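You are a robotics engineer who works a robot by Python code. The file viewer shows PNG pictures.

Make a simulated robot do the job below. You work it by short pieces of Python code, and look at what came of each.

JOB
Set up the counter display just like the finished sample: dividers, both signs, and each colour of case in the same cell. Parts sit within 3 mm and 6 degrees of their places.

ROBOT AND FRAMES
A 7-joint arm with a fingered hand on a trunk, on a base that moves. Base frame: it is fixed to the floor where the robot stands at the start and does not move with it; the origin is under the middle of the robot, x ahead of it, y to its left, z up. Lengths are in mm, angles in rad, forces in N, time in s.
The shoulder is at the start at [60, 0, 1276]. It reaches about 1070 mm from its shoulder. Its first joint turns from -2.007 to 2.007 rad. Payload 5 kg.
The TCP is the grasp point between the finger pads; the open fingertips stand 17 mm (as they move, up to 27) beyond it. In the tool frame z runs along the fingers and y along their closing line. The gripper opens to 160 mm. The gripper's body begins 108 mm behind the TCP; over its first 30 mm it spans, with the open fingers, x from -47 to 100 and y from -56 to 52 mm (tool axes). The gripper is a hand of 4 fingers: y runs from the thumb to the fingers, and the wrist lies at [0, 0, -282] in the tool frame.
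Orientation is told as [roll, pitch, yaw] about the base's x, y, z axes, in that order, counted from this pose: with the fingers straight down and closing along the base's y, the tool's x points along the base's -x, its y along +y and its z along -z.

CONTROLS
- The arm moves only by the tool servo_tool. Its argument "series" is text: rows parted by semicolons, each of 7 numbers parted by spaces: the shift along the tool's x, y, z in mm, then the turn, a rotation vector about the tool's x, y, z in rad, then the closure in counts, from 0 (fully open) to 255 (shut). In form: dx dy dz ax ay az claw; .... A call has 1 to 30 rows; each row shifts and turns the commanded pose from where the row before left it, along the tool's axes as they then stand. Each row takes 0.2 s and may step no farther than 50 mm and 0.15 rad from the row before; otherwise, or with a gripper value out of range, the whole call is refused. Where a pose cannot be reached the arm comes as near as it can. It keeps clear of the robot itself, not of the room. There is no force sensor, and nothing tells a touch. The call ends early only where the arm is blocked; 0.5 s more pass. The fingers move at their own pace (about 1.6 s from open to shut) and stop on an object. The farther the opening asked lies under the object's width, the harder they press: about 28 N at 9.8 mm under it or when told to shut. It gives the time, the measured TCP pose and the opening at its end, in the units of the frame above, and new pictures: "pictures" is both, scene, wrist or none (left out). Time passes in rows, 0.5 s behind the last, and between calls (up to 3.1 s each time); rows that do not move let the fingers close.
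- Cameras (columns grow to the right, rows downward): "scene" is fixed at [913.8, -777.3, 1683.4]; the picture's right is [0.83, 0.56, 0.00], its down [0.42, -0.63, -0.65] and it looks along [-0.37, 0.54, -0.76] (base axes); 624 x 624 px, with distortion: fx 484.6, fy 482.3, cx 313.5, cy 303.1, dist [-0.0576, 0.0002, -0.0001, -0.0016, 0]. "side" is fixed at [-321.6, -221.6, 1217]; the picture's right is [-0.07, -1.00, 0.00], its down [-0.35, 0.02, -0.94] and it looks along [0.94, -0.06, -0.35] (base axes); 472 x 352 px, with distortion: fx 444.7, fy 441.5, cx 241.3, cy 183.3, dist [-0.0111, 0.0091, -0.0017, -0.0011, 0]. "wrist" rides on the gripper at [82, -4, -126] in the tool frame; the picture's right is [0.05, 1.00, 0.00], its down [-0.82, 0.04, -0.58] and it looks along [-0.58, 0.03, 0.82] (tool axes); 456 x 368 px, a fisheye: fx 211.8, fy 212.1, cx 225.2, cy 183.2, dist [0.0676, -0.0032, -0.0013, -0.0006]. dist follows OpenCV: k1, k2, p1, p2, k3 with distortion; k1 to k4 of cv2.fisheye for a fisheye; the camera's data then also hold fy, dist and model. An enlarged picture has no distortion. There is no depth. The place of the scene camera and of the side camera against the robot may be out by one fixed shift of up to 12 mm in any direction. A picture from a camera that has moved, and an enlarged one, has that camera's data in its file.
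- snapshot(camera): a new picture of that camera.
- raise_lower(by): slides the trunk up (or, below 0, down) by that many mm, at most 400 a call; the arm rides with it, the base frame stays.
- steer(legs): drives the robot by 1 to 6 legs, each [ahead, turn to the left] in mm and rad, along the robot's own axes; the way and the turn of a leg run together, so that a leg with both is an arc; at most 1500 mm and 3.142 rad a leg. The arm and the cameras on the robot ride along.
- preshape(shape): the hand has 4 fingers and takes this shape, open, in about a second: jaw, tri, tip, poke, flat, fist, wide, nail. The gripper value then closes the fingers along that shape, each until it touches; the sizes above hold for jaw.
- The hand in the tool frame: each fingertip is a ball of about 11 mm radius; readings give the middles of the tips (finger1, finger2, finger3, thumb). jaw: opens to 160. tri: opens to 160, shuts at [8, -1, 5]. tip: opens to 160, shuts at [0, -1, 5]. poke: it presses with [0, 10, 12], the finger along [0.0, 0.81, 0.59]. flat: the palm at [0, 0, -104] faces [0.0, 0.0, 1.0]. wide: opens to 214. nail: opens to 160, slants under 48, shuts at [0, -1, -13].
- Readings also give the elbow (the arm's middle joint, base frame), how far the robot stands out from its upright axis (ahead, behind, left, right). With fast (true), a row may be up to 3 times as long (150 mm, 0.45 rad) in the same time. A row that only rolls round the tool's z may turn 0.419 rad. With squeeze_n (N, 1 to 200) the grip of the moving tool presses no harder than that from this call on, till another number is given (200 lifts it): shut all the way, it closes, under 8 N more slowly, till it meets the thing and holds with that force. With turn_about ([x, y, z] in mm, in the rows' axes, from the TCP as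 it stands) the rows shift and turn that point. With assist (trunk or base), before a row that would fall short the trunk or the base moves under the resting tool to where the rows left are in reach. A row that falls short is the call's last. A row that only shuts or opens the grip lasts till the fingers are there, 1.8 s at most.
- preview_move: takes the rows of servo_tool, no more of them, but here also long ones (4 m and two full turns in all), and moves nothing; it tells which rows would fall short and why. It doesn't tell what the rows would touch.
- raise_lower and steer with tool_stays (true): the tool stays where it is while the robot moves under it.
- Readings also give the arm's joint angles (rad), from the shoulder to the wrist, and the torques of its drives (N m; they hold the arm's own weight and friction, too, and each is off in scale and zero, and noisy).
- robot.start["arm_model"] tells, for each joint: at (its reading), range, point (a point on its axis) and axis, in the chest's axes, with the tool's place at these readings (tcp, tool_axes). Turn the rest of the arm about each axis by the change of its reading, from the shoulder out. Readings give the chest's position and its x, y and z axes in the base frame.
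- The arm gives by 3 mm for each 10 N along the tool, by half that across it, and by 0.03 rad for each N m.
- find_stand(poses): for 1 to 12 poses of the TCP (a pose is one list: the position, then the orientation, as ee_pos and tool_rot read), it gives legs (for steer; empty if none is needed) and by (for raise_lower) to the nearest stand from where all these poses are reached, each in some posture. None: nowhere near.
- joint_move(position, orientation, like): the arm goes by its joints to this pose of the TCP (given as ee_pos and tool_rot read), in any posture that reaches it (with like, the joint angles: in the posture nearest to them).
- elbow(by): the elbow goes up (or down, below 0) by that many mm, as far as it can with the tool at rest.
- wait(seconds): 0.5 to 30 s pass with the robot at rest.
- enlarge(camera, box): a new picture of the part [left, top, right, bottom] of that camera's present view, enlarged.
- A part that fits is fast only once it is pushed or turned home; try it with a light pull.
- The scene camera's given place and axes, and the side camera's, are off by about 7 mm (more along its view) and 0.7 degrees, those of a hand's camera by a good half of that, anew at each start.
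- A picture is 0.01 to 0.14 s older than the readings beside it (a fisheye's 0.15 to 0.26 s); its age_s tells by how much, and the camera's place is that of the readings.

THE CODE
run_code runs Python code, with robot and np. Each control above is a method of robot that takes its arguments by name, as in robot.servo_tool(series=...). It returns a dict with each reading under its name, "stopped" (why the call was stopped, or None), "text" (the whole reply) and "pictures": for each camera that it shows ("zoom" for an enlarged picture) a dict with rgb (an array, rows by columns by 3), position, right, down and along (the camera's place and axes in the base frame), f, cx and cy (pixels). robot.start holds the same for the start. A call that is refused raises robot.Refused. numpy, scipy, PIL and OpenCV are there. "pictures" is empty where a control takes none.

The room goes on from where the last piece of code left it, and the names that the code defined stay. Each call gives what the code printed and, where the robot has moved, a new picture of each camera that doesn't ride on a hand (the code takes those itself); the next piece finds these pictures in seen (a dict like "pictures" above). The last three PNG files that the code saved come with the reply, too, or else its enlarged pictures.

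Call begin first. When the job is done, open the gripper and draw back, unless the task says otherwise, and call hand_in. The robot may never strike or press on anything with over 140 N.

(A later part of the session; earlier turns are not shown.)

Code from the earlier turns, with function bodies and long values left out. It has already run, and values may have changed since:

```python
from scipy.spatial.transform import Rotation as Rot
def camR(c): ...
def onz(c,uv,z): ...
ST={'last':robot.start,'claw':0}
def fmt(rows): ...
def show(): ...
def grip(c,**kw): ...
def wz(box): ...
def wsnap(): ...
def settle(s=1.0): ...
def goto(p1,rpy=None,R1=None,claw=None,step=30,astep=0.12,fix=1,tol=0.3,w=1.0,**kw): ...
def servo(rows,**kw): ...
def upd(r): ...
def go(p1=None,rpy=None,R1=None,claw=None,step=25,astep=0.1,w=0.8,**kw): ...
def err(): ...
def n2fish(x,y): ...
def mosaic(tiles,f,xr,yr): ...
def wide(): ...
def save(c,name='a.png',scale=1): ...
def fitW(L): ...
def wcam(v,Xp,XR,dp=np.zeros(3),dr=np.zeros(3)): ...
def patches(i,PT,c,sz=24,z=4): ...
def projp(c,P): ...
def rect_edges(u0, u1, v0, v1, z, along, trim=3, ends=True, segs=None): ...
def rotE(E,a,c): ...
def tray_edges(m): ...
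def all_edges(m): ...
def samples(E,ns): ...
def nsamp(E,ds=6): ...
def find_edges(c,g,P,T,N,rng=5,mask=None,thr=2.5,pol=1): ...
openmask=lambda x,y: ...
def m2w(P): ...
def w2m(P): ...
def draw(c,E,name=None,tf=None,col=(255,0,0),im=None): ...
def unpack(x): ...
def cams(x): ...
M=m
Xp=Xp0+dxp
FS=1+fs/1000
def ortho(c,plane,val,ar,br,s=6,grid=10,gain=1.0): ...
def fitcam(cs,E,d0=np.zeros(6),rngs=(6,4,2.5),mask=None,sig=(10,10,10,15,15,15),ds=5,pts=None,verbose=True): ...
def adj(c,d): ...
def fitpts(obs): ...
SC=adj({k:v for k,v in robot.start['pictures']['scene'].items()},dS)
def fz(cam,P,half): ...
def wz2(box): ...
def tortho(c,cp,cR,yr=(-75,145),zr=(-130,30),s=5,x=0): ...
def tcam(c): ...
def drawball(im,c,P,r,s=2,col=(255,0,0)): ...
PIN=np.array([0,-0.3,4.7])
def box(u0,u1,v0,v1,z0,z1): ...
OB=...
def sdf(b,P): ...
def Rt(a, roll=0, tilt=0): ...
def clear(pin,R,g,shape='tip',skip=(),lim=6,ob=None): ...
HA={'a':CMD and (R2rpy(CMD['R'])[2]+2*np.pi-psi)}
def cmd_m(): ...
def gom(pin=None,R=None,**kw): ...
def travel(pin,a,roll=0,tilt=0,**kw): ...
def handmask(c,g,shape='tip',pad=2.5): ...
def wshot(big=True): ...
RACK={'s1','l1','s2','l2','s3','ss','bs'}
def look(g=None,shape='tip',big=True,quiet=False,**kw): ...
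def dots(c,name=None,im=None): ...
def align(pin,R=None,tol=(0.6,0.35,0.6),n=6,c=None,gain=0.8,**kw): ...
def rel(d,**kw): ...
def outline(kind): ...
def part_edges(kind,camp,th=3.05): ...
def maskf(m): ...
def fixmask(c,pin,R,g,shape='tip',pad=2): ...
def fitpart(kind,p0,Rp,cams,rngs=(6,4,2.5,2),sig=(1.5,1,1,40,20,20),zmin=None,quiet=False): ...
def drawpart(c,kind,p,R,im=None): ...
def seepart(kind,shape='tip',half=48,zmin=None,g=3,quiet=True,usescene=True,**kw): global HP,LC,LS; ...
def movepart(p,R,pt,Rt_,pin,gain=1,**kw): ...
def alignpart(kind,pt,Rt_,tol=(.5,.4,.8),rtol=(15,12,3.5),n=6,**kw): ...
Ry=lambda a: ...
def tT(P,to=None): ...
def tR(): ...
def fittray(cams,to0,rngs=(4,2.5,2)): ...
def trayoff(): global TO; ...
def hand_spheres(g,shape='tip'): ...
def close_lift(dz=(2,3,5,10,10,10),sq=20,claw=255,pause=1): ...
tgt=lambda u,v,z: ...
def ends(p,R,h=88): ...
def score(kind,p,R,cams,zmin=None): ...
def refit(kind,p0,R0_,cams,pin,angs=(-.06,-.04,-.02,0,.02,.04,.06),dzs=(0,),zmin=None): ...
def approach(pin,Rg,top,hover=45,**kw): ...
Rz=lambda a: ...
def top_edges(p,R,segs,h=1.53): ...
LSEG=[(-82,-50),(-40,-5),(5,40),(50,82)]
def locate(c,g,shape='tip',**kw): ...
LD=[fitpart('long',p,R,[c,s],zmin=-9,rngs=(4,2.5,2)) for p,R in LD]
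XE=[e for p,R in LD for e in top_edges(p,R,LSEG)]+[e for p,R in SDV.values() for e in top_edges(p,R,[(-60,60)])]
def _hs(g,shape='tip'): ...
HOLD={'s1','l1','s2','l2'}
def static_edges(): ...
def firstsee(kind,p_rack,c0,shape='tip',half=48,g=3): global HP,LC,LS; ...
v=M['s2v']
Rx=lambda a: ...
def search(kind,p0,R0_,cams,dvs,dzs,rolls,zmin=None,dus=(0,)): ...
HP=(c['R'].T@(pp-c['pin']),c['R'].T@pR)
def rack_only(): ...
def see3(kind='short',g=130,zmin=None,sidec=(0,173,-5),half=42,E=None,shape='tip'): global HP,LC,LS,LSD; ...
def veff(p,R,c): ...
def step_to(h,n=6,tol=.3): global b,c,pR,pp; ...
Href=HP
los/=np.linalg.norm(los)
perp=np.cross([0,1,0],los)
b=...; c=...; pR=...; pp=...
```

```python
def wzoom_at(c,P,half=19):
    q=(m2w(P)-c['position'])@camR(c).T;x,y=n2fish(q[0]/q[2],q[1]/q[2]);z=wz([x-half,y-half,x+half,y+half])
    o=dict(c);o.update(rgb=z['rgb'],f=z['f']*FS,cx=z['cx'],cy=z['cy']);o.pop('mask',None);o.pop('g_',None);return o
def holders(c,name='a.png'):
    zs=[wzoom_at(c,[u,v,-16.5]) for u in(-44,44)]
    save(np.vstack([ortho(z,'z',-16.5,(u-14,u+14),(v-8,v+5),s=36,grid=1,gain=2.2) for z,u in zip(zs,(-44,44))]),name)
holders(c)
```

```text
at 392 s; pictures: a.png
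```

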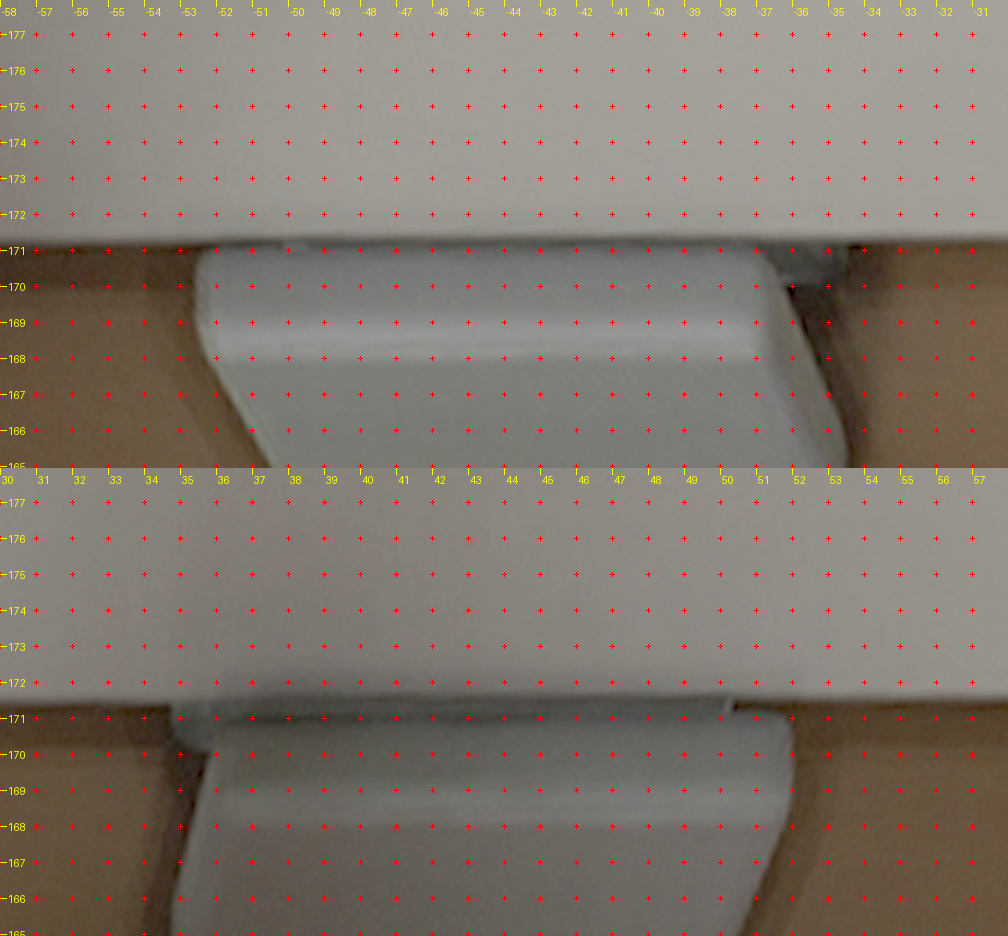

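```python
rel([0,0,1.5],w=.6);pp,pR,c,b=see3(E=rack_only())
for i in range(7):
    dv=b[:,1].mean()-v-0.45;hb=b[:,2].mean()+16.5;print('  dv %.2f h %.2f'%(dv,hb),veff(pp,pR,c))
    if abs(dv)<.25 and hb<1.8: break
    rel([0,-dv*.7,.5*(1.1-hb)],w=.6);pp,pR,c,b=see3(E=rack_only())
if abs(dv)<.3:
    Href=HP
    for i in range(5):
        rel([0,0,-1.0],w=.6);pp,pR,c,b=see3(E=rack_only(),zmin=-14 if b[:,2].mean()<-15.8 else None)
        sl=(HP[0]-Href[0])@perp;print('   sideways slip %.2f'%sl,'rot',Rot.from_matrix(Href[1].T@HP[1]).as_rotvec()*1000)
        if abs(sl)>.45 or c['pin'][2]<-8.8: break
holders(c);save(LS,'b.png',1.5)
```

```text
part [ -0.89 173.29   5.78] rot [-50.79   0.02   1.08] pin [ -1.07 170.73  -4.23] slip [-0.11 -0.1  -0.01] bottom [172.22 172.32] [-14.2 -14.2] sc 171 0.39
  dv -1.14 h 2.30 [1.28 1.38]
 part [ -0.87 174.88   5.41] rot [-52.56   2.66   3.12] pin [ -1.06 172.25  -4.56] slip [-0.06 -0.01  0.05] bottom [173.69 173.97] [-14.45 -14.69] sc 169 0.34
  dv 0.42 h 1.93 [2.54 2.62]
 part [ -1.52 174.25   5.16] rot [-53.98   1.17   1.89] pin [ -1.71 171.49  -4.68] slip [-0.1  -0.    0.15] bottom [173.08 173.25] [-14.76 -14.86] sc 167 0.37
  dv -0.24 h 1.69 [1.67 1.75]
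 part [ -1.5  174.35   3.94] rot [-52.48   0.14   1.32] pin [ -1.63 171.56  -5.83] slip [-0.02  0.07  0.08] bottom [173.24 173.36] [-16.03 -16.04] sc 161 0.39
   sideways slip 0.02 rot [ 1.49 -0.97 -0.51]
 part [ -1.01 174.62   2.34] rot [-15.73   0.4    1.93] pin [ -1.1  171.98  -7.56] slip [ 0.12  0.03 -0.16] bottom [174.22 174.4 ] [-17.64 -17.68] sc 104 0.44
   sideways slip 0.04 rot [38.12 -0.77 -0.08]
 part [ -0.94 174.65   1.21] rot [-16.68   0.38   2.22] pin [ -1.01 172.01  -8.7 ] slip [ 0.    0.01 -0.01] bottom [174.22 174.42] [-18.77 -18.8 ] sc 109 0.45
   sideways slip 0.04 rot [37.18 -0.67  0.25]
 part [ -1.54 175.45   0.68] rot [-58.12   6.93   3.95] pin [ -1.89 172.45  -9.3 ] slip [-0.36 -0.25  0.  ] bottom [174.11 174.47] [-18.97 -19.6 ] sc 115 0.41
   sideways slip -0.27 rot [-3.69  2.62  1.01]
at 400 s; pictures: scene, side, a.png, b.png
```

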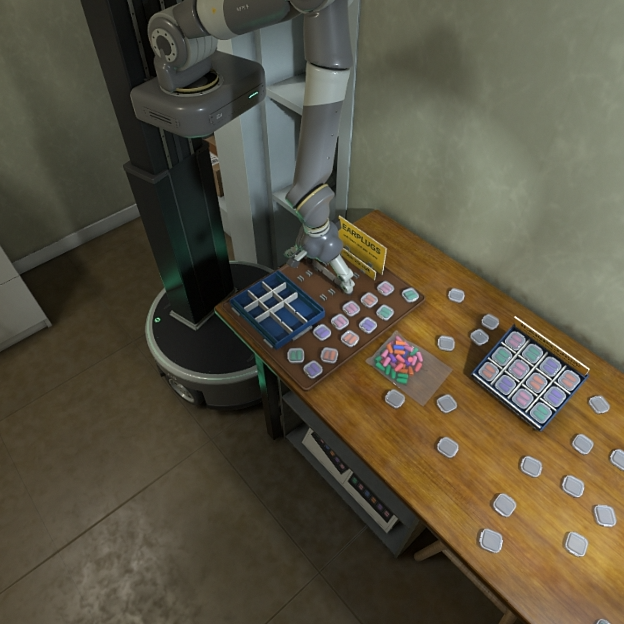

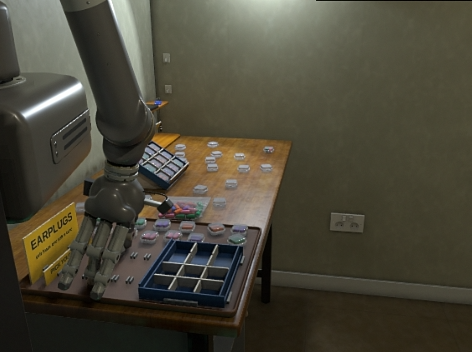

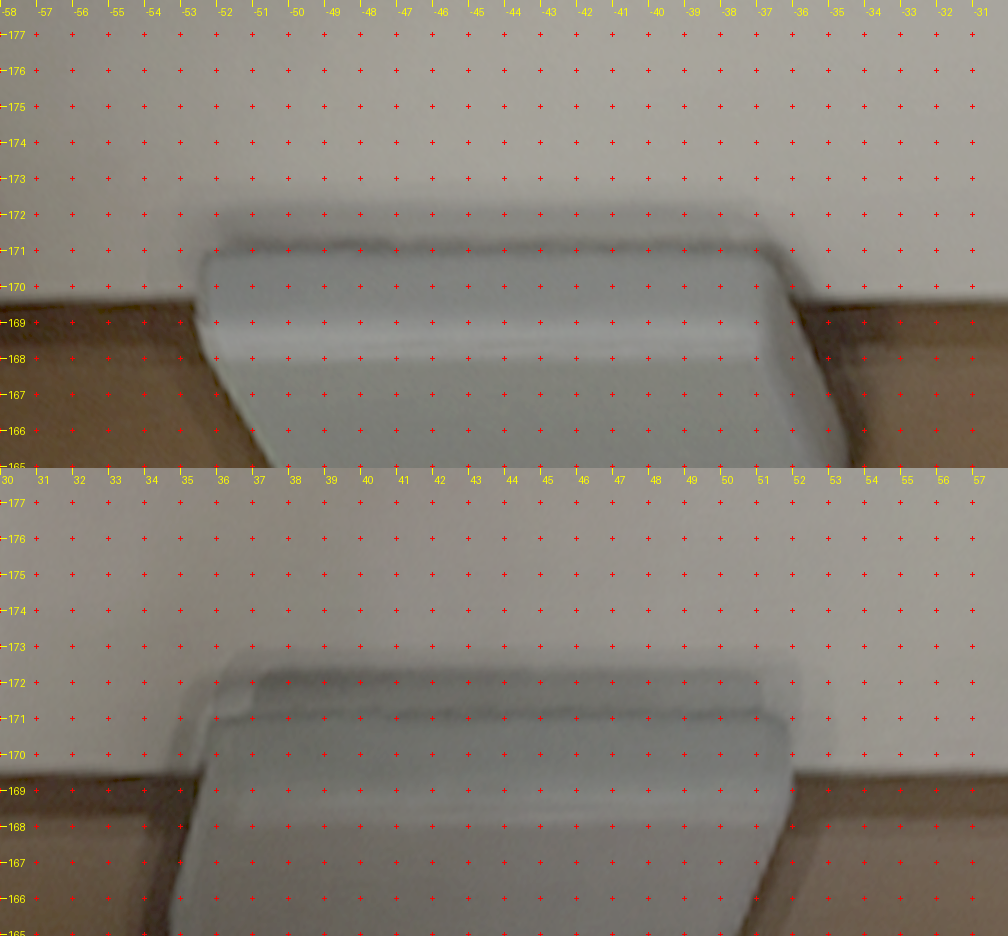

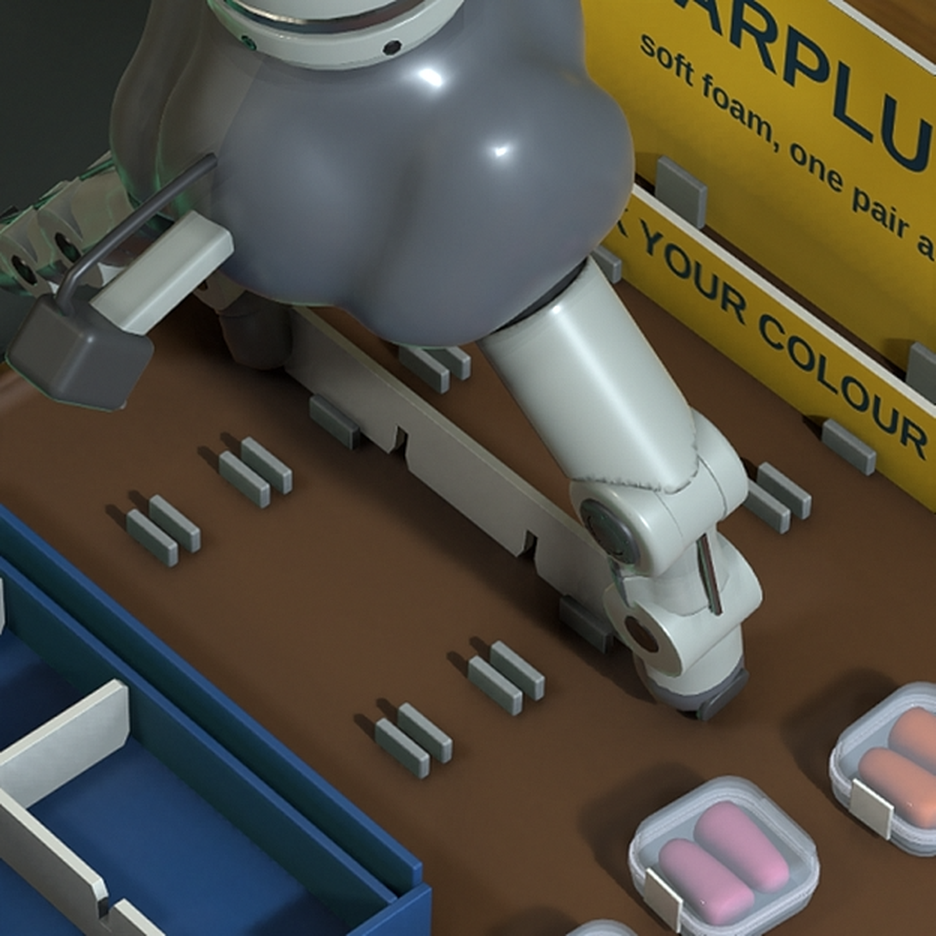

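```python
rel([0,-0.3,-0.7],w=.3)
grip(32);settle(1.0)
rel([0,0,15],step=4,w=0);gom([0,170,45],Rt(np.pi/2),step=12)
HOLD.discard('s2')
c=look();s=fz('scene',m2w([0,173,-10]),42);s['mask']=fixmask(s,c['pin'],c['R'],140)
pp,pR=search('short',np.array([-1.5,173.3,-2.5]),np.eye(3),[c,s],(-1,0,1),(0,),(0,-.1,.1),dus=(-2,0,2))
save(drawpart(c,'short',pp,pR),'a.png');save(s,'b.png',1.5)
```

```text
Traceback (most recent call last):
  File "code25", line 11, in rel
    def rel(d,**kw): return gom(cmd_m()[0]+np.array(d,float),**kw)
                            ~~~^^^^^^^^^^^^^^^^^^^^^^^^^^^^^^^^^^^
  File "code24", line 7, in gom
    Rw=Rm@R;return go(m2w(pin)-Rw@PIN,R1=Rw,**kw)
                   ~~^^^^^^^^^^^^^^^^^^^^^^^^^^^^
  File "code10", line 25, in go
    if w and not r.get('stopped'): r=settle(w)
                                     ~~~~~~^^^
  File "code8", line 5, in settle
    def settle(s=1.0): return upd(robot.wait(seconds=s))
                                  ~~~~~~~~~~^^^^^^^^^^^
Refused: 0.3 is not a number from 0.5 to 30
at 400 s; pictures: scene, side
```

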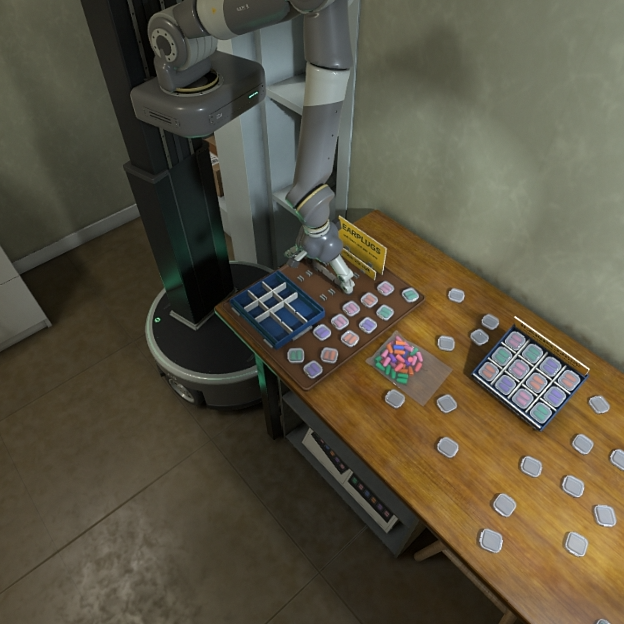

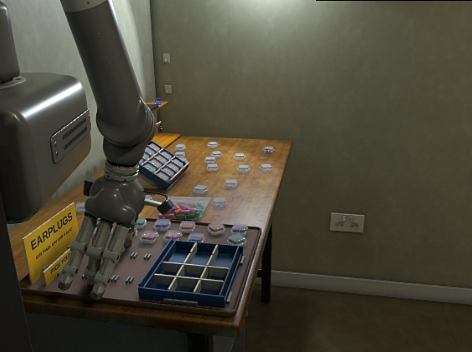

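```python
grip(32);settle(1.0)
rel([0,0,15],step=4,w=0);gom([0,170,45],Rt(np.pi/2),step=12)
HOLD.discard('s2')
c=look();s=fz('scene',m2w([0,173,-10]),42);s['mask']=fixmask(s,c['pin'],c['R'],140)
pp,pR=search('short',np.array([-1.5,173.3,-2.5]),np.eye(3),[c,s],(-1,0,1),(0,),(0,-.1,.1),dus=(-2,0,2))
save(drawpart(c,'short',pp,pR),'a.png');save(s,'b.png',1.5)
```

```text
pin [ -0.6  168.58  43.73] dev [-0.91 -1.28 -1.27  9.66  4.39 -0.75] n 524 med 0.39 sd [0.04 0.02 0.03] read [-0.88 -0.29  0.64]
   271 [ -0.01 172.46  -2.41] [12.1  -1.23 -1.59]
   271 [  0.   172.46  -2.4 ] [11.04 -0.98 -1.43]
   271 [  0.   172.46  -2.4 ] [10.92 -0.99 -1.44]
at 406 s; pictures: scene, side, a.png, b.png
```

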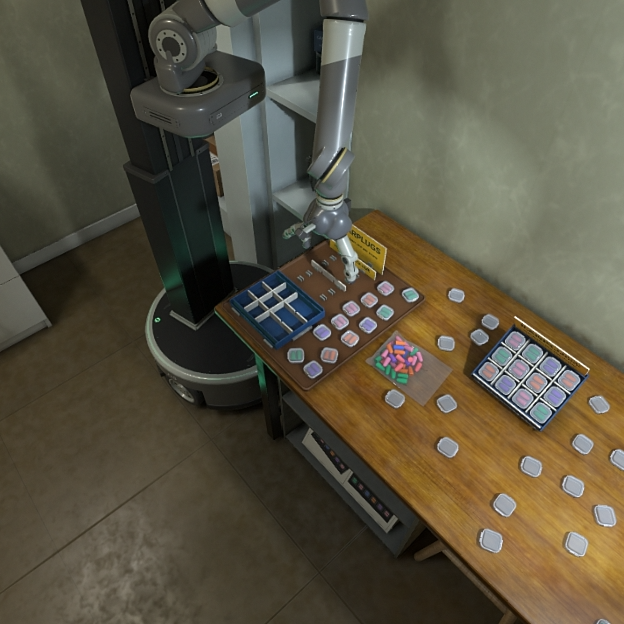

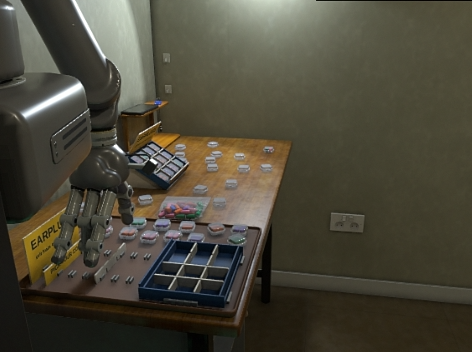

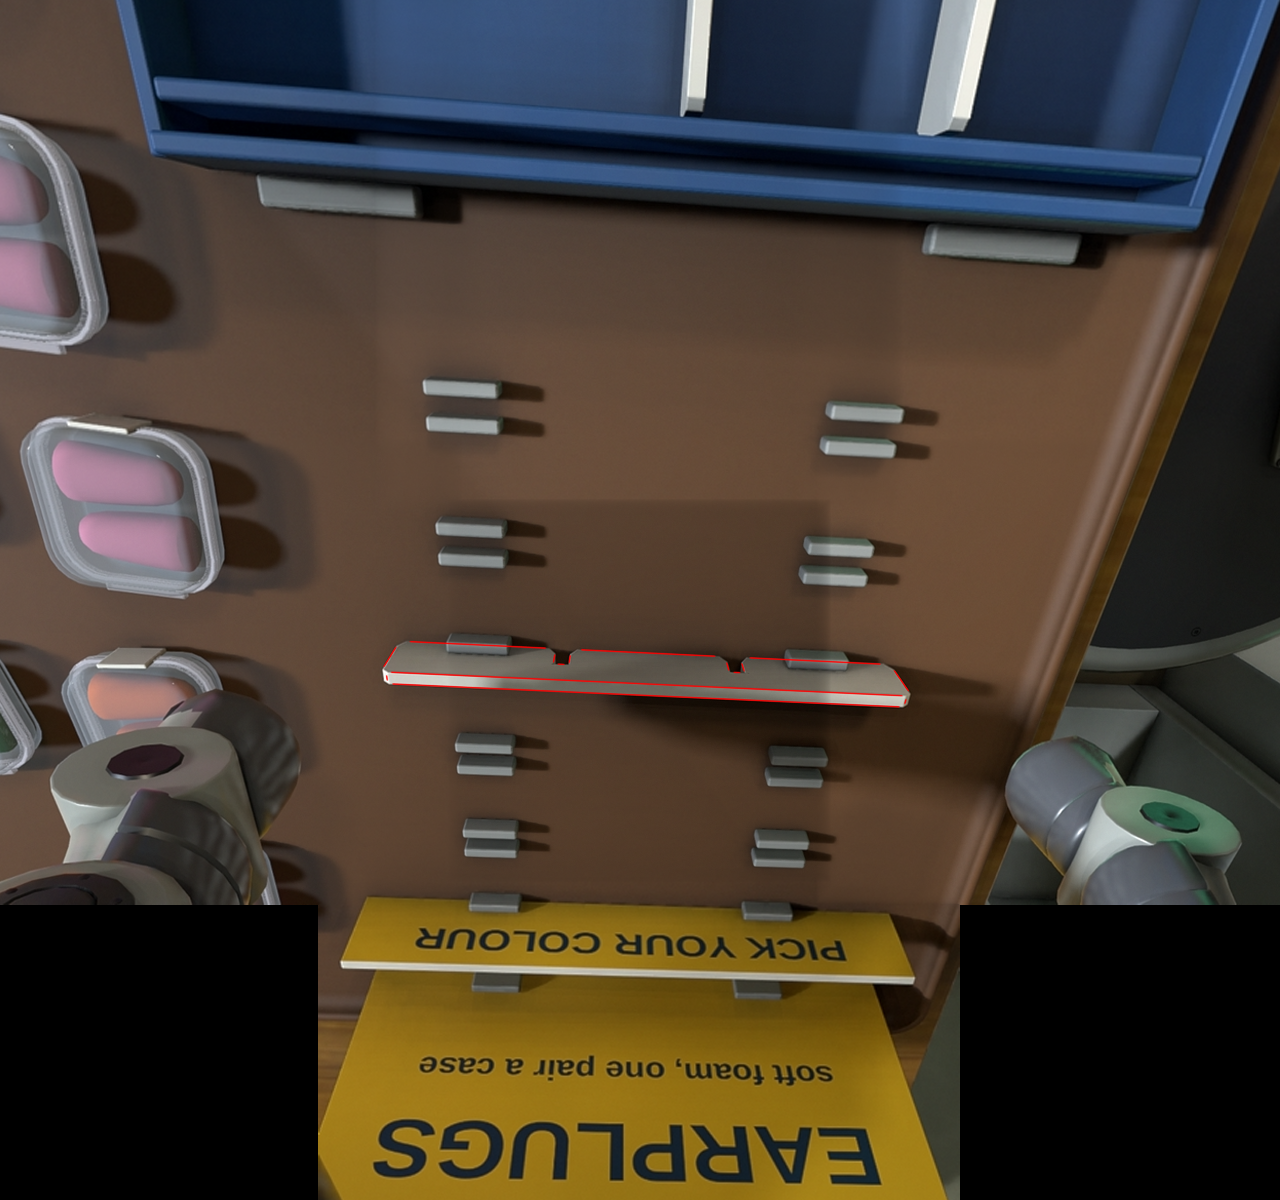

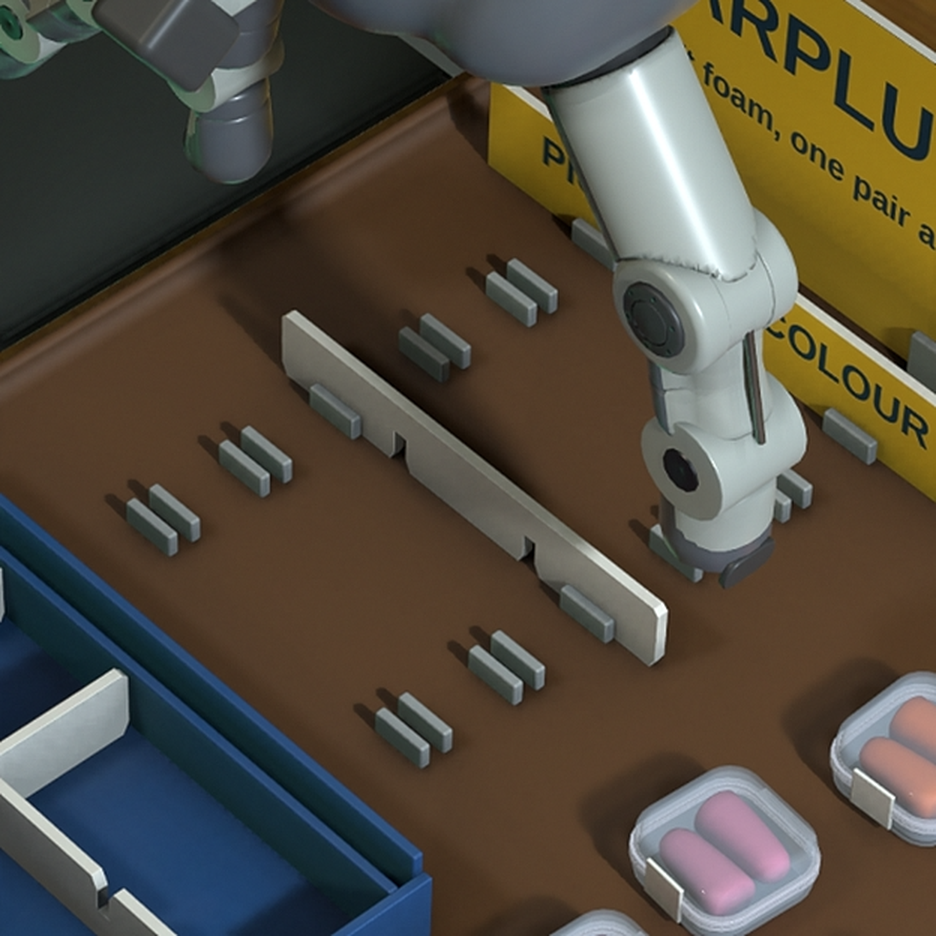

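```python
M['s2v']=172.55;RACK.add('s2');HOLD=set()
grip(243)
travel([0,160,50],np.pi,-.1,0,w=0)
c=approach([0,M['s2v'],-6],Rt(np.pi,-.1,0),-2.5);c0=c
save(dots(c)[500:,200:800],'c.png')
if abs(c['pin'][1]-M['s2v'])<.7:
    close_lift(dz=(3,6,10,12,12,12),sq=15);RACK.discard('s2')
    pp,pR,c=firstsee('short',[0,M['s2v'],-2.5],c0,half=42)
```

```text
aligned 1 pin [  0.04 173.13  13.59] err [-0.04 -0.58  0.41] rot [-2.32 -1.    1.8 ] n 131 med 0.13
aligned 0 pin [  0.31 172.67   3.58] err [-0.31 -0.12 -0.58] rot [-0.4   4.46  1.  ] n 100 med 0.12
aligned 4 pin [ -0.56 172.71  -5.54] err [ 0.56 -0.16 -0.46] rot [-1.11  0.43  1.5 ] n 80 med 0.06
closed 0.0 [[29.3, 95.3, 3.9], [0.9, 8.6, 6.5], [-29.7, 94.4, 4.5], [-0.2, -10.3, 3.3]]
part [  1.4  173.17  53.25] rot [24.28  0.   -1.66] d [-0.19  0.08  2.39 21.74 -1.98 -0.1 ] [133, 69] [0.2, 0.19]
at 429 s; pictures: scene, side, c.png, a.png, b.png
```

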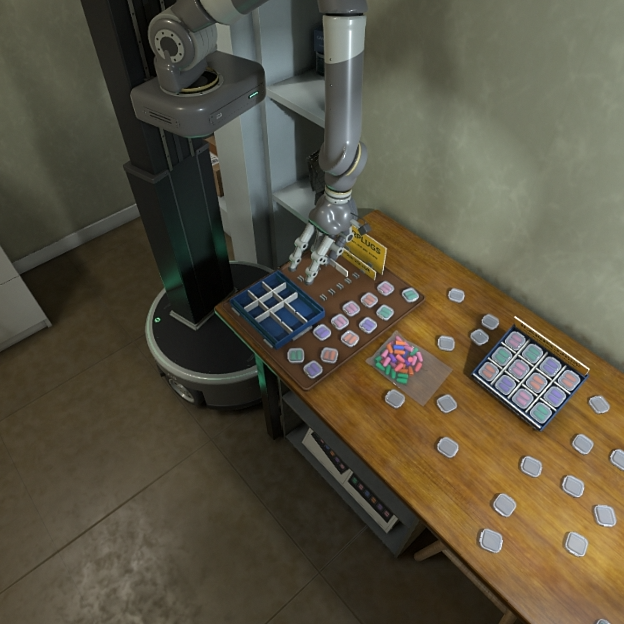

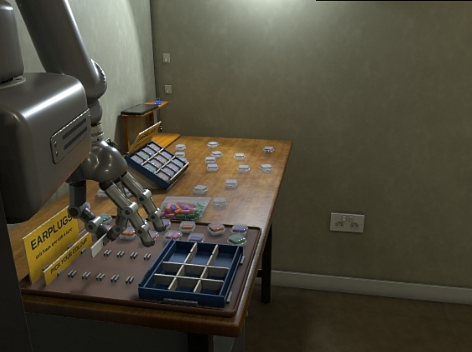

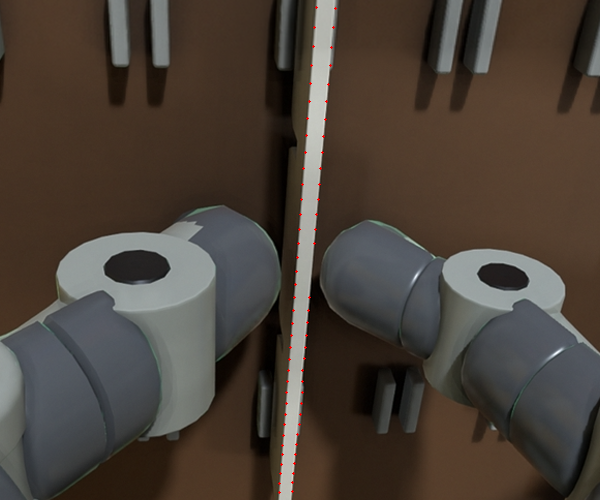

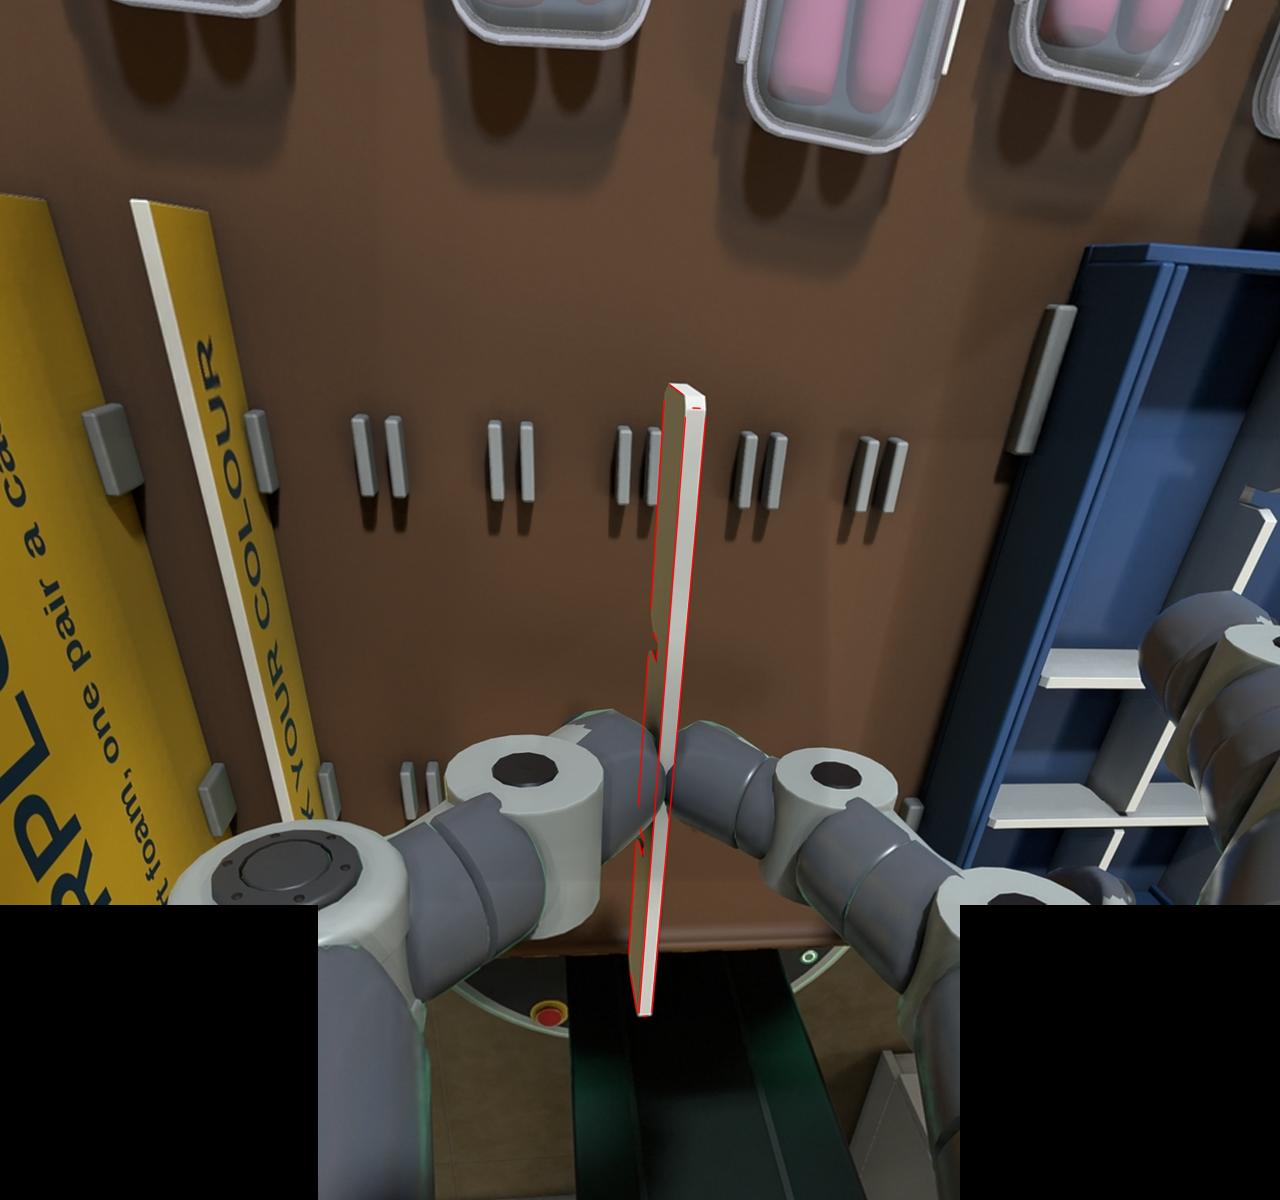

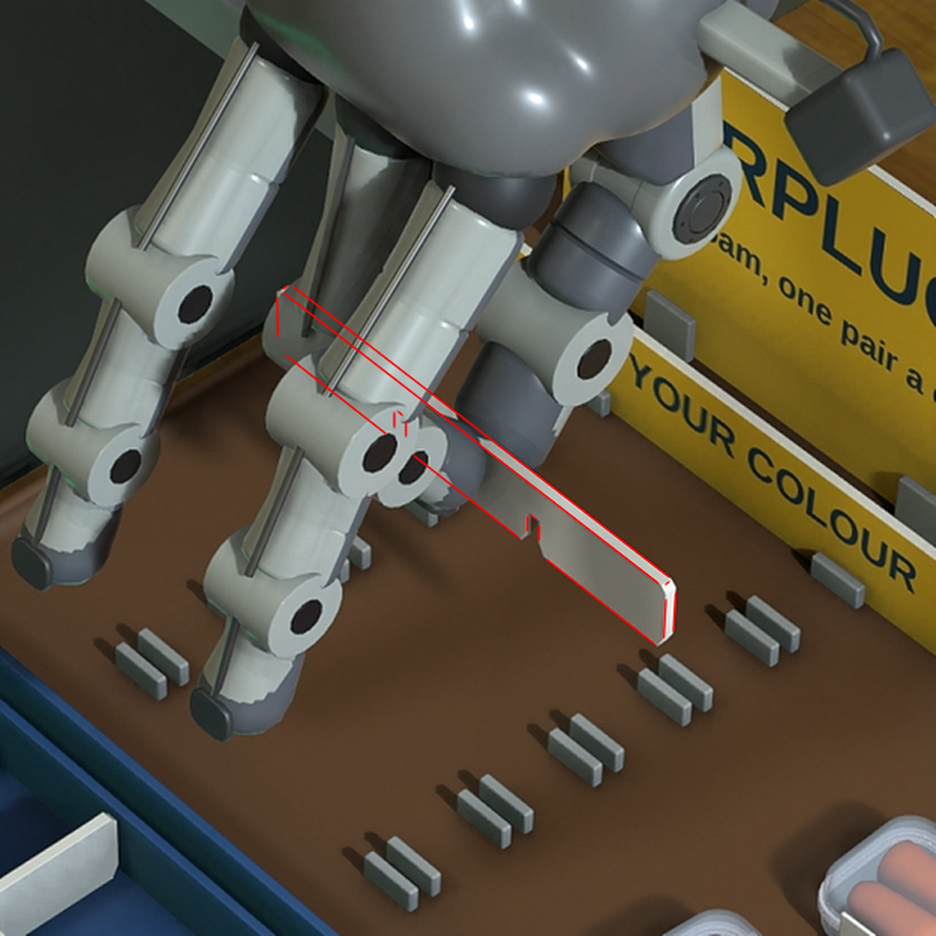

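```python
t=trayoff()
movepart(pp,pR,[25,90,55],Rz(-0.6),c['pin'],step=15,w=0)
p0,Rc=cmd_m();pp,pR=p0+Rc@HP[0],Rc@HP[1]
Rs=tR()@Rz(-np.pi/2);Rs2=Ry(0.02)@Rs;U=45.4
movepart(pp,pR,tgt(U,0.55,36),Rs2,p0,step=15);HA['a']=np.pi/2
pp,pR,c=seepart('short',half=42)
movepart(pp,pR,tgt(U,0.55,23.5),Rs2,c['pin'],step=5)
pp,pR,c=alignpart('short',tgt(U,0.55,23.5),Rs2,tol=(.7,.55,1.5),rtol=(12,15,7),half=42,n=5);print(tgt(U,0.55,23.5))
rel([0,0,-10.5],step=2)
pp,pR,c=alignpart('short',tgt(U,0.55,13),Rs2,tol=(.5,.5,1.5),rtol=(15,15,8),half=42,n=5,zmin=-8)
save(drawpart(c,'short',pp,pR)[250:1100,300:1000],'a.png');save(drawpart(LS,'short',pp,pR),'b.png',1.5)
print(clear(c['pin']-[0,0,8],c['R'],3,'tip2'))
```

```text
tray offset [-0.46  0.35  1.09]
 part [43.7   0.12 34.81] rot [  -29.35     8.24 -1573.09] pin [43.5   0.62 29.77] slip [ 0.1  -0.08  0.38] n 496 0.15
 part [45.47  1.25 22.91] rot [  -22.64     0.37 -1572.29] pin [45.27  1.77 17.65] slip [ 0.05 -0.01 -0.23] n 459 0.16
[44.94  0.95 23.5 ]
 part [45.59  0.59 12.78] rot [  -22.64     0.4  -1572.17] pin [45.36  1.14  7.45] slip [ 0.04 -0.01 -0.07] n 447 0.17
 part [45.41  0.96 13.05] rot [  -18.3     -4.64 -1565.26] pin [45.2   1.49  7.72] slip [ 0. -0. -0.] n 446 0.17
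{'floor': (3.6, 'thumbnail'), 'L1': (0.3, 'crept'), 'L2': (-0.2, 'crept'), 'S-45': (-1.3, 'crept')}
at 439 s; pictures: scene, side, a.png, b.png
```

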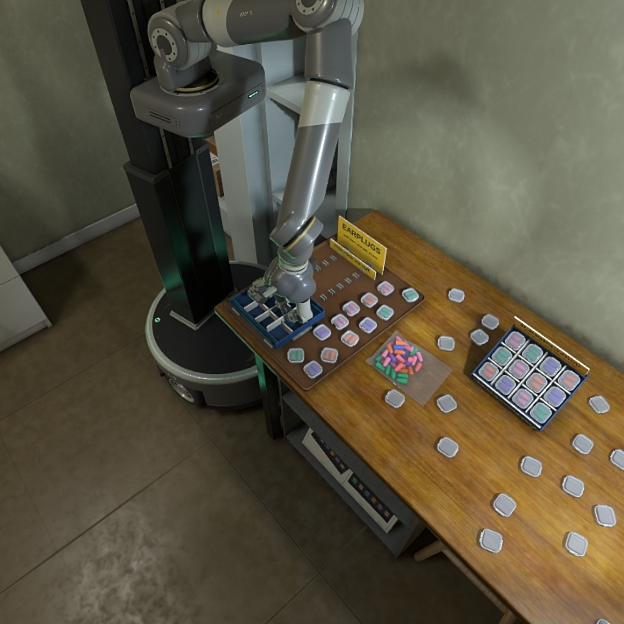

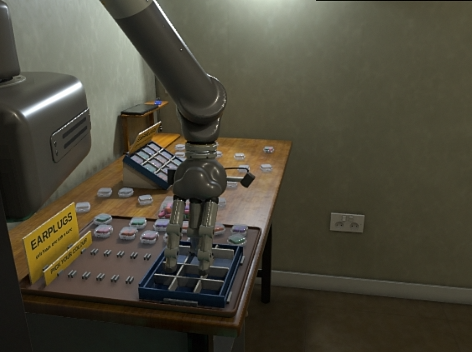

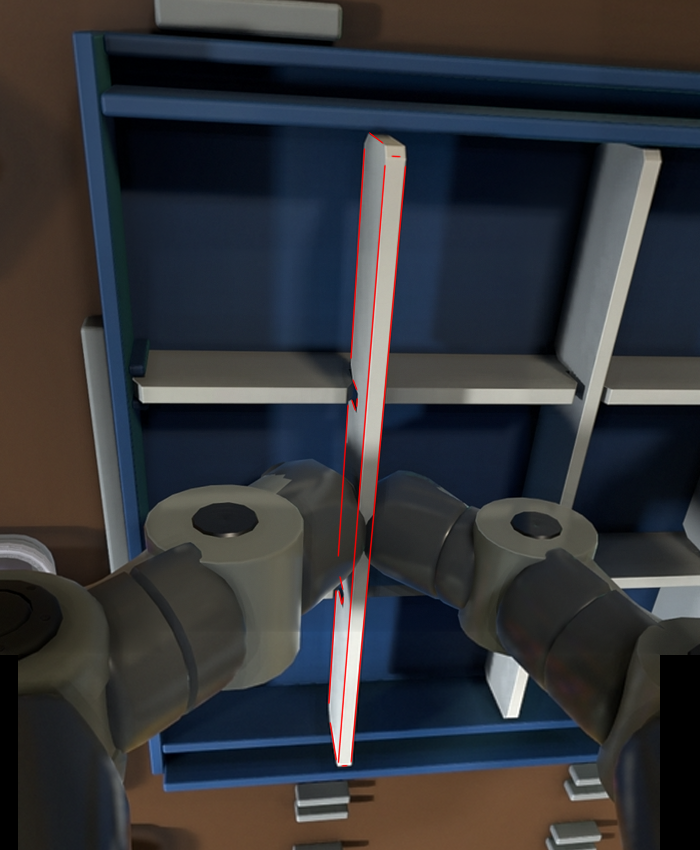

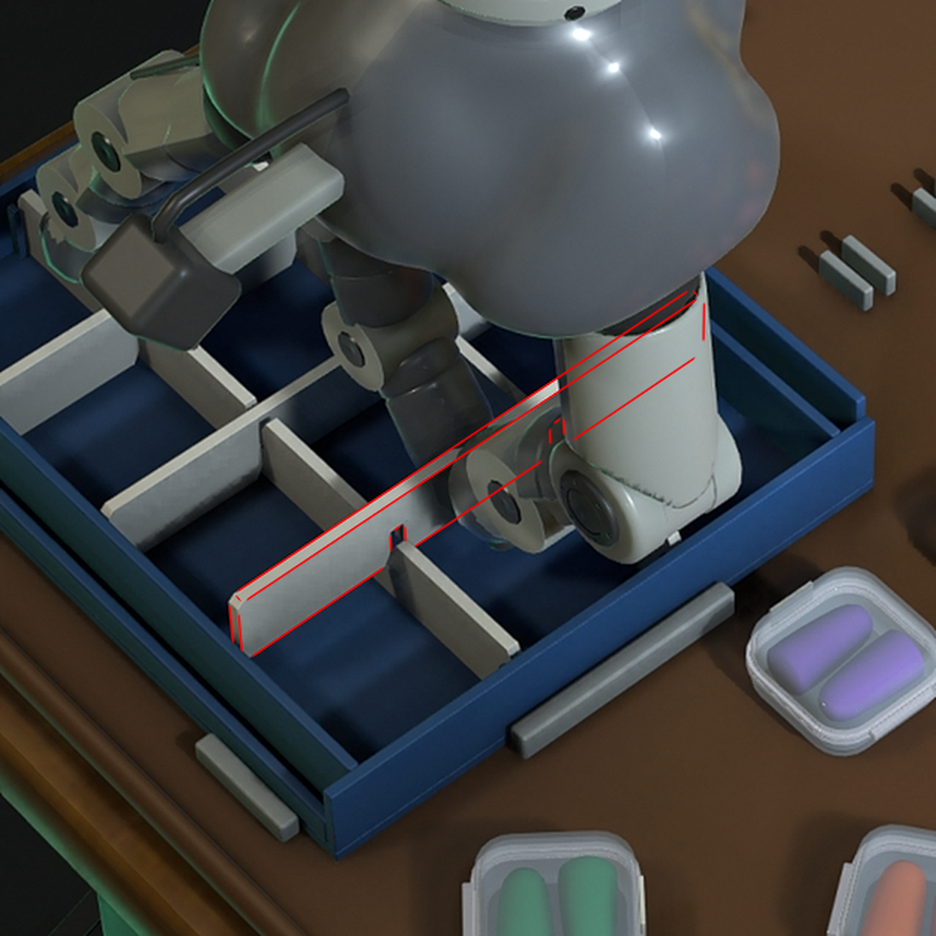

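```python
rel([-0.2,0,-7],step=1.5);H0=HP;pp,pR,c=seepart('short',half=42,zmin=-8)
ok_=pp[2]<7.3 and np.linalg.norm(HP[0]-H0[0])<1
print(ok_)
if ok_:
    grip(241);settle(1.0)
    rel([0,0,15],step=4,w=0);gom([10,30,70],Rt(np.pi/2),step=12)
    t=trayoff();c=look();s=fz('scene',m2w([0,0,0]),50);s['mask']=fixmask(s,c['pin'],c['R'],8)
    SDV={u:fitpart('short',tT([u+.2,0.6,0.5]),Rs,[c,s],zmin=-21) for u in(0,-45,45)}
    LD=[fitpart('long',p,Rz(0),[c,s],zmin=-21,rngs=(4,2.5,2)) for p,R in LD]
    save(c,'a.png');save(s,'b.png',1.5)
else: save(drawpart(LS,'short',pp,pR),'b.png',1.5)
```

```text
part [44.68  0.54  5.63] rot [  -16.66    -3.61 -1565.62] pin [44.51  0.97  0.42] slip [-0.11  0.03  0.12] n 434 0.18
True
tray offset [-0.52  0.11  1.08]
pin [10.65 28.8  67.25] dev [ 0.36 -1.34 -2.75  4.09  5.02 -2.65] n 685 med 0.17 sd [0.03 0.01 0.02] read [-0.58 -0.55 -0.14]
part [-0.77  0.91  0.33] rot [   -3.29    -0.67 -1572.34] d [-0.45  0.2  -0.17 -3.29 -0.66 -2.64] [146, 146] [0.09, 0.12]
part [-45.37   0.87   0.47] rot [   -3.76    -0.77 -1571.68] d [-0.05  0.21 -0.03 -3.77 -0.77 -1.97] [143, 133] [0.08, 0.13]
part [44.59  0.41  0.42] rot [  -46.56     0.1  -1564.94] d [ -0.09  -0.35  -0.08 -46.56  -0.01   4.77] [137, 149] [0.12, 0.11]
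part [ -0.25 -21.85   0.25] rot [ 2.65  2.78 -0.5 ] d [ 0.04 -0.23  0.03  2.65  2.78 -0.51] [183, 167] [0.06, 0.08]
part [-0.51 23.4  -0.13] rot [4.79 4.99 0.35] d [-0.18 -0.18 -0.21  4.79  4.99  0.34] [182, 167] [0.1, 0.11]
at 447 s; pictures: scene, side, a.png, b.png
```

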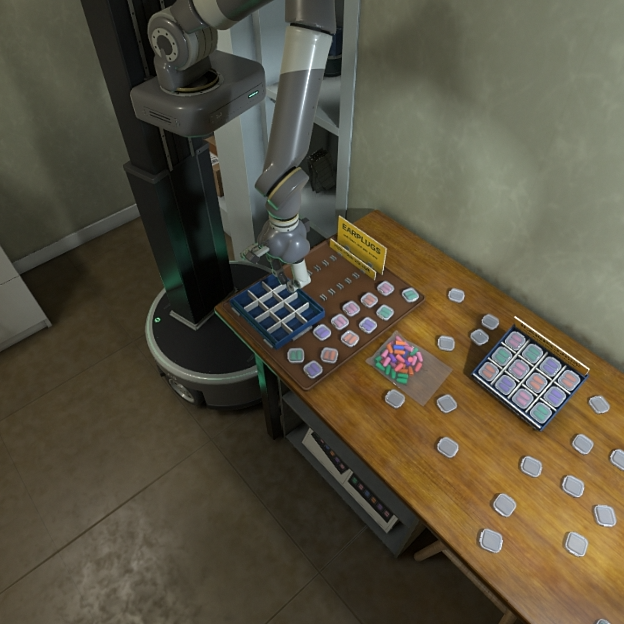

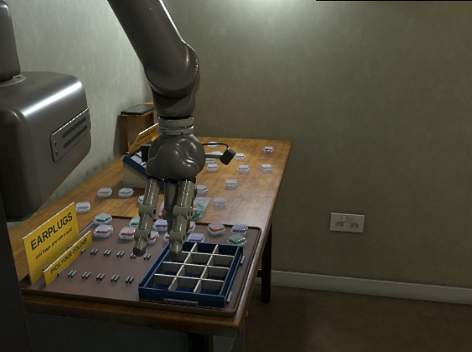

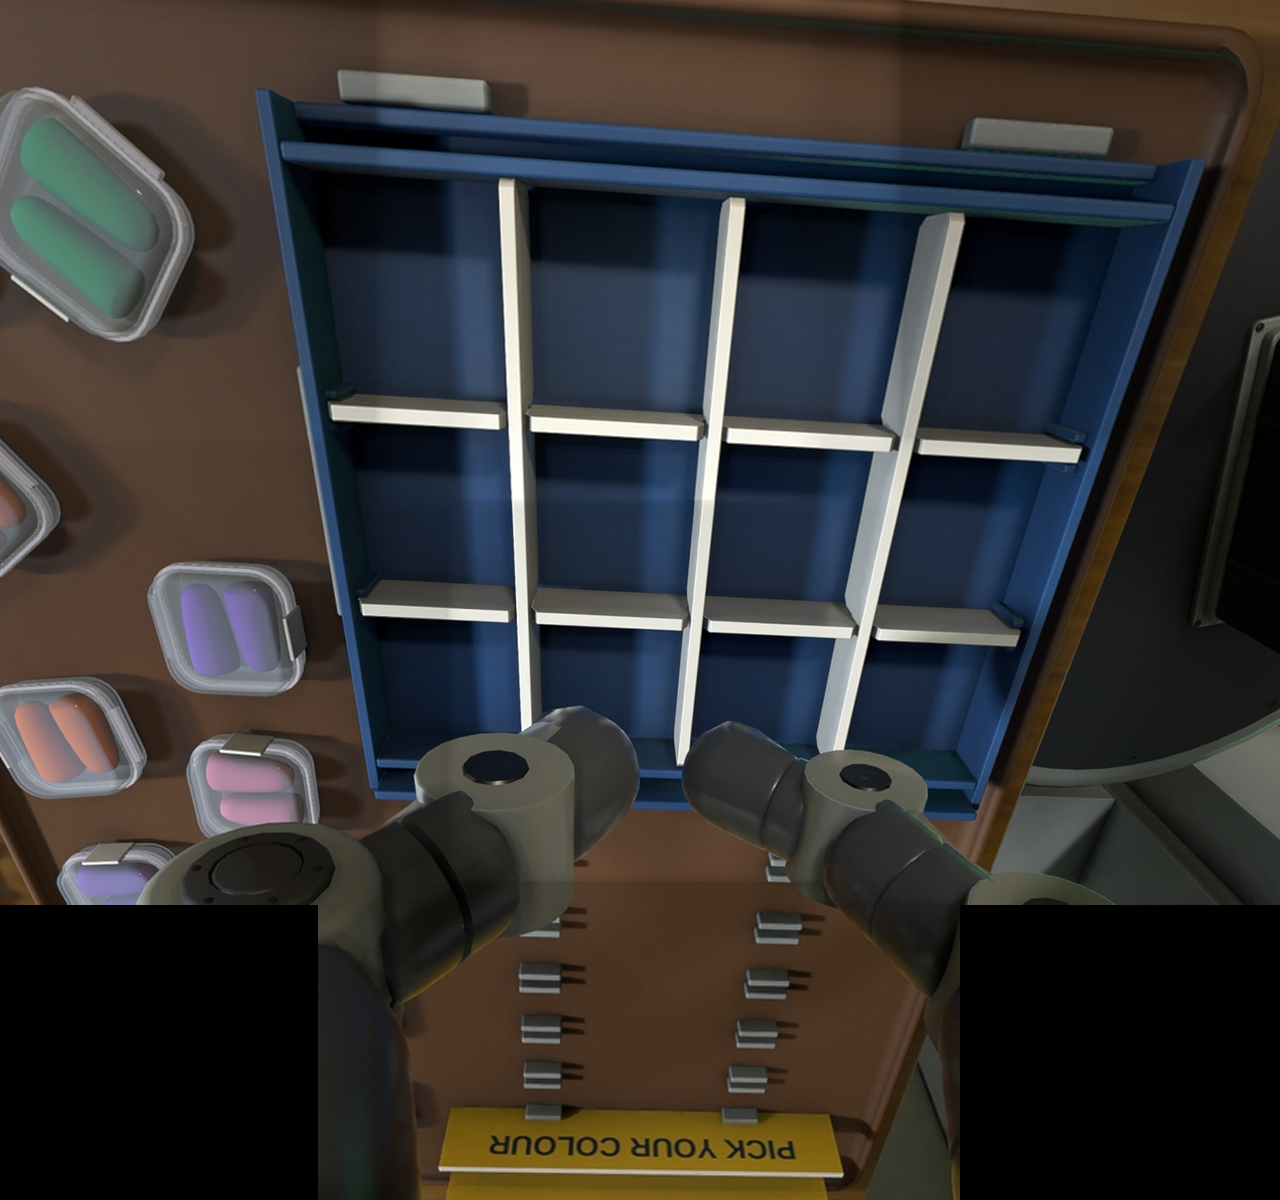

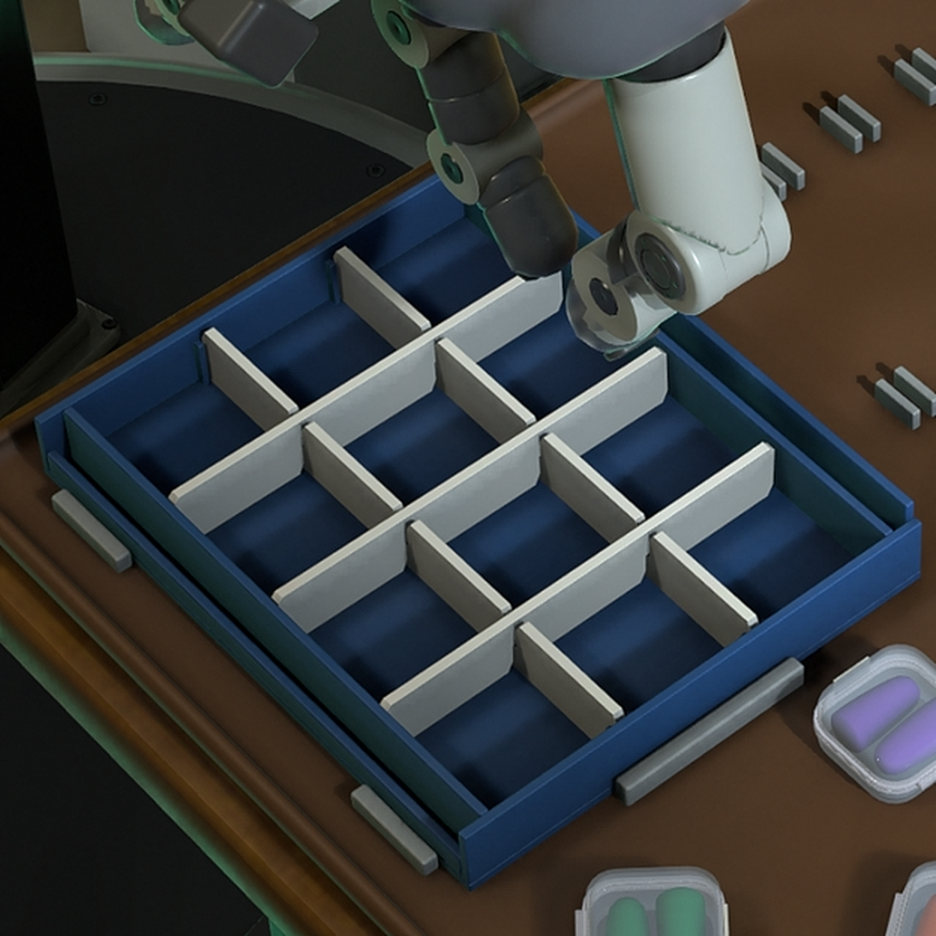

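```python
XE=[e for p,R in LD for e in top_edges(p,R,LSEG)]+[e for p,R in SDV.values() for e in top_edges(p,R,[(-60,60)])]
OB['S45']=box(43.5,46.5,-65,66,-20,.5);OB.pop('s3',None)
for uv,z in(((472,374),770),((541,430),770),((588,372),860),((514,318),880)): print(w2m(onz(SC,uv,z)))
grip(0)
gom([100,30,170],Rt(np.pi/2),step=30,w=0)
Rv=Rt(np.pi/2,0,0);Rv=Rx(0.35)@Rv
print(Rv[:,2],clear(np.array([400,170,130]),Rv,160))
gom([400,150,130],Rv,step=30);show();print(ST['last']['elbow'])
c=wshot();save(c,'a.png')
```

```text
[437.3  206.11 -11.51]
[617.55 202.41 -11.51]
[615.32 325.92  78.49]
[435.79 313.73  98.49]
[ 0.    0.34 -0.94] {}
REACH: t: 453.1
ee_pos: [821.0, -149.4, 911.4]
tool_rot: [0.007, -0.322, 1.313]
opening: 159.8
shape: tip
fingertips: [[30.7, 124.1, -14.6], [0.3, 91.0, 6.4], [-30.4, 122.7, -13.0], [0.2, -92.8, 5.0]]
joint angles: [0.229, 1.611, -0.752, 0.234, 0.574, 1.705, 2.429]
joint torques: [0.06, -39.32, -0.38, -7.59, 0.61, 0.61, 0.09]
elbow: [427.6, -113.5, 1234.1]
out of reach, approached as far as the arm can: row 11 (row 11: the arm is stretched; short by 30.0 mm and 0.035 rad)
joints allow a turn about the tool's z of: [0.524, -5.411]
trunk travel left (down, up): [-884.0, 106.0]
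robot x, y, heading: [-0.8, -1.8, 0.003]
stands out: [932.0, 302.0, 345.0, 345.0]
chest position: [-0.4, 0.1, 1277.6]
chest axes: [[1.0, 0.0, -0.0003], [0.0, 1.0, 0.0001], [0.0003, -0.0001, 1.0]]
t 453.9 pos [821.2, -149.6, 911.7] rot [0.006, -0.321, 1.315] open 159.8 q [0.229, 1.609, -0.75, 0.236, 0.574, 1.705, 2.428]
[427.6, -113.5, 1234.1]
at 454 s; pictures: scene, side, a.png
```

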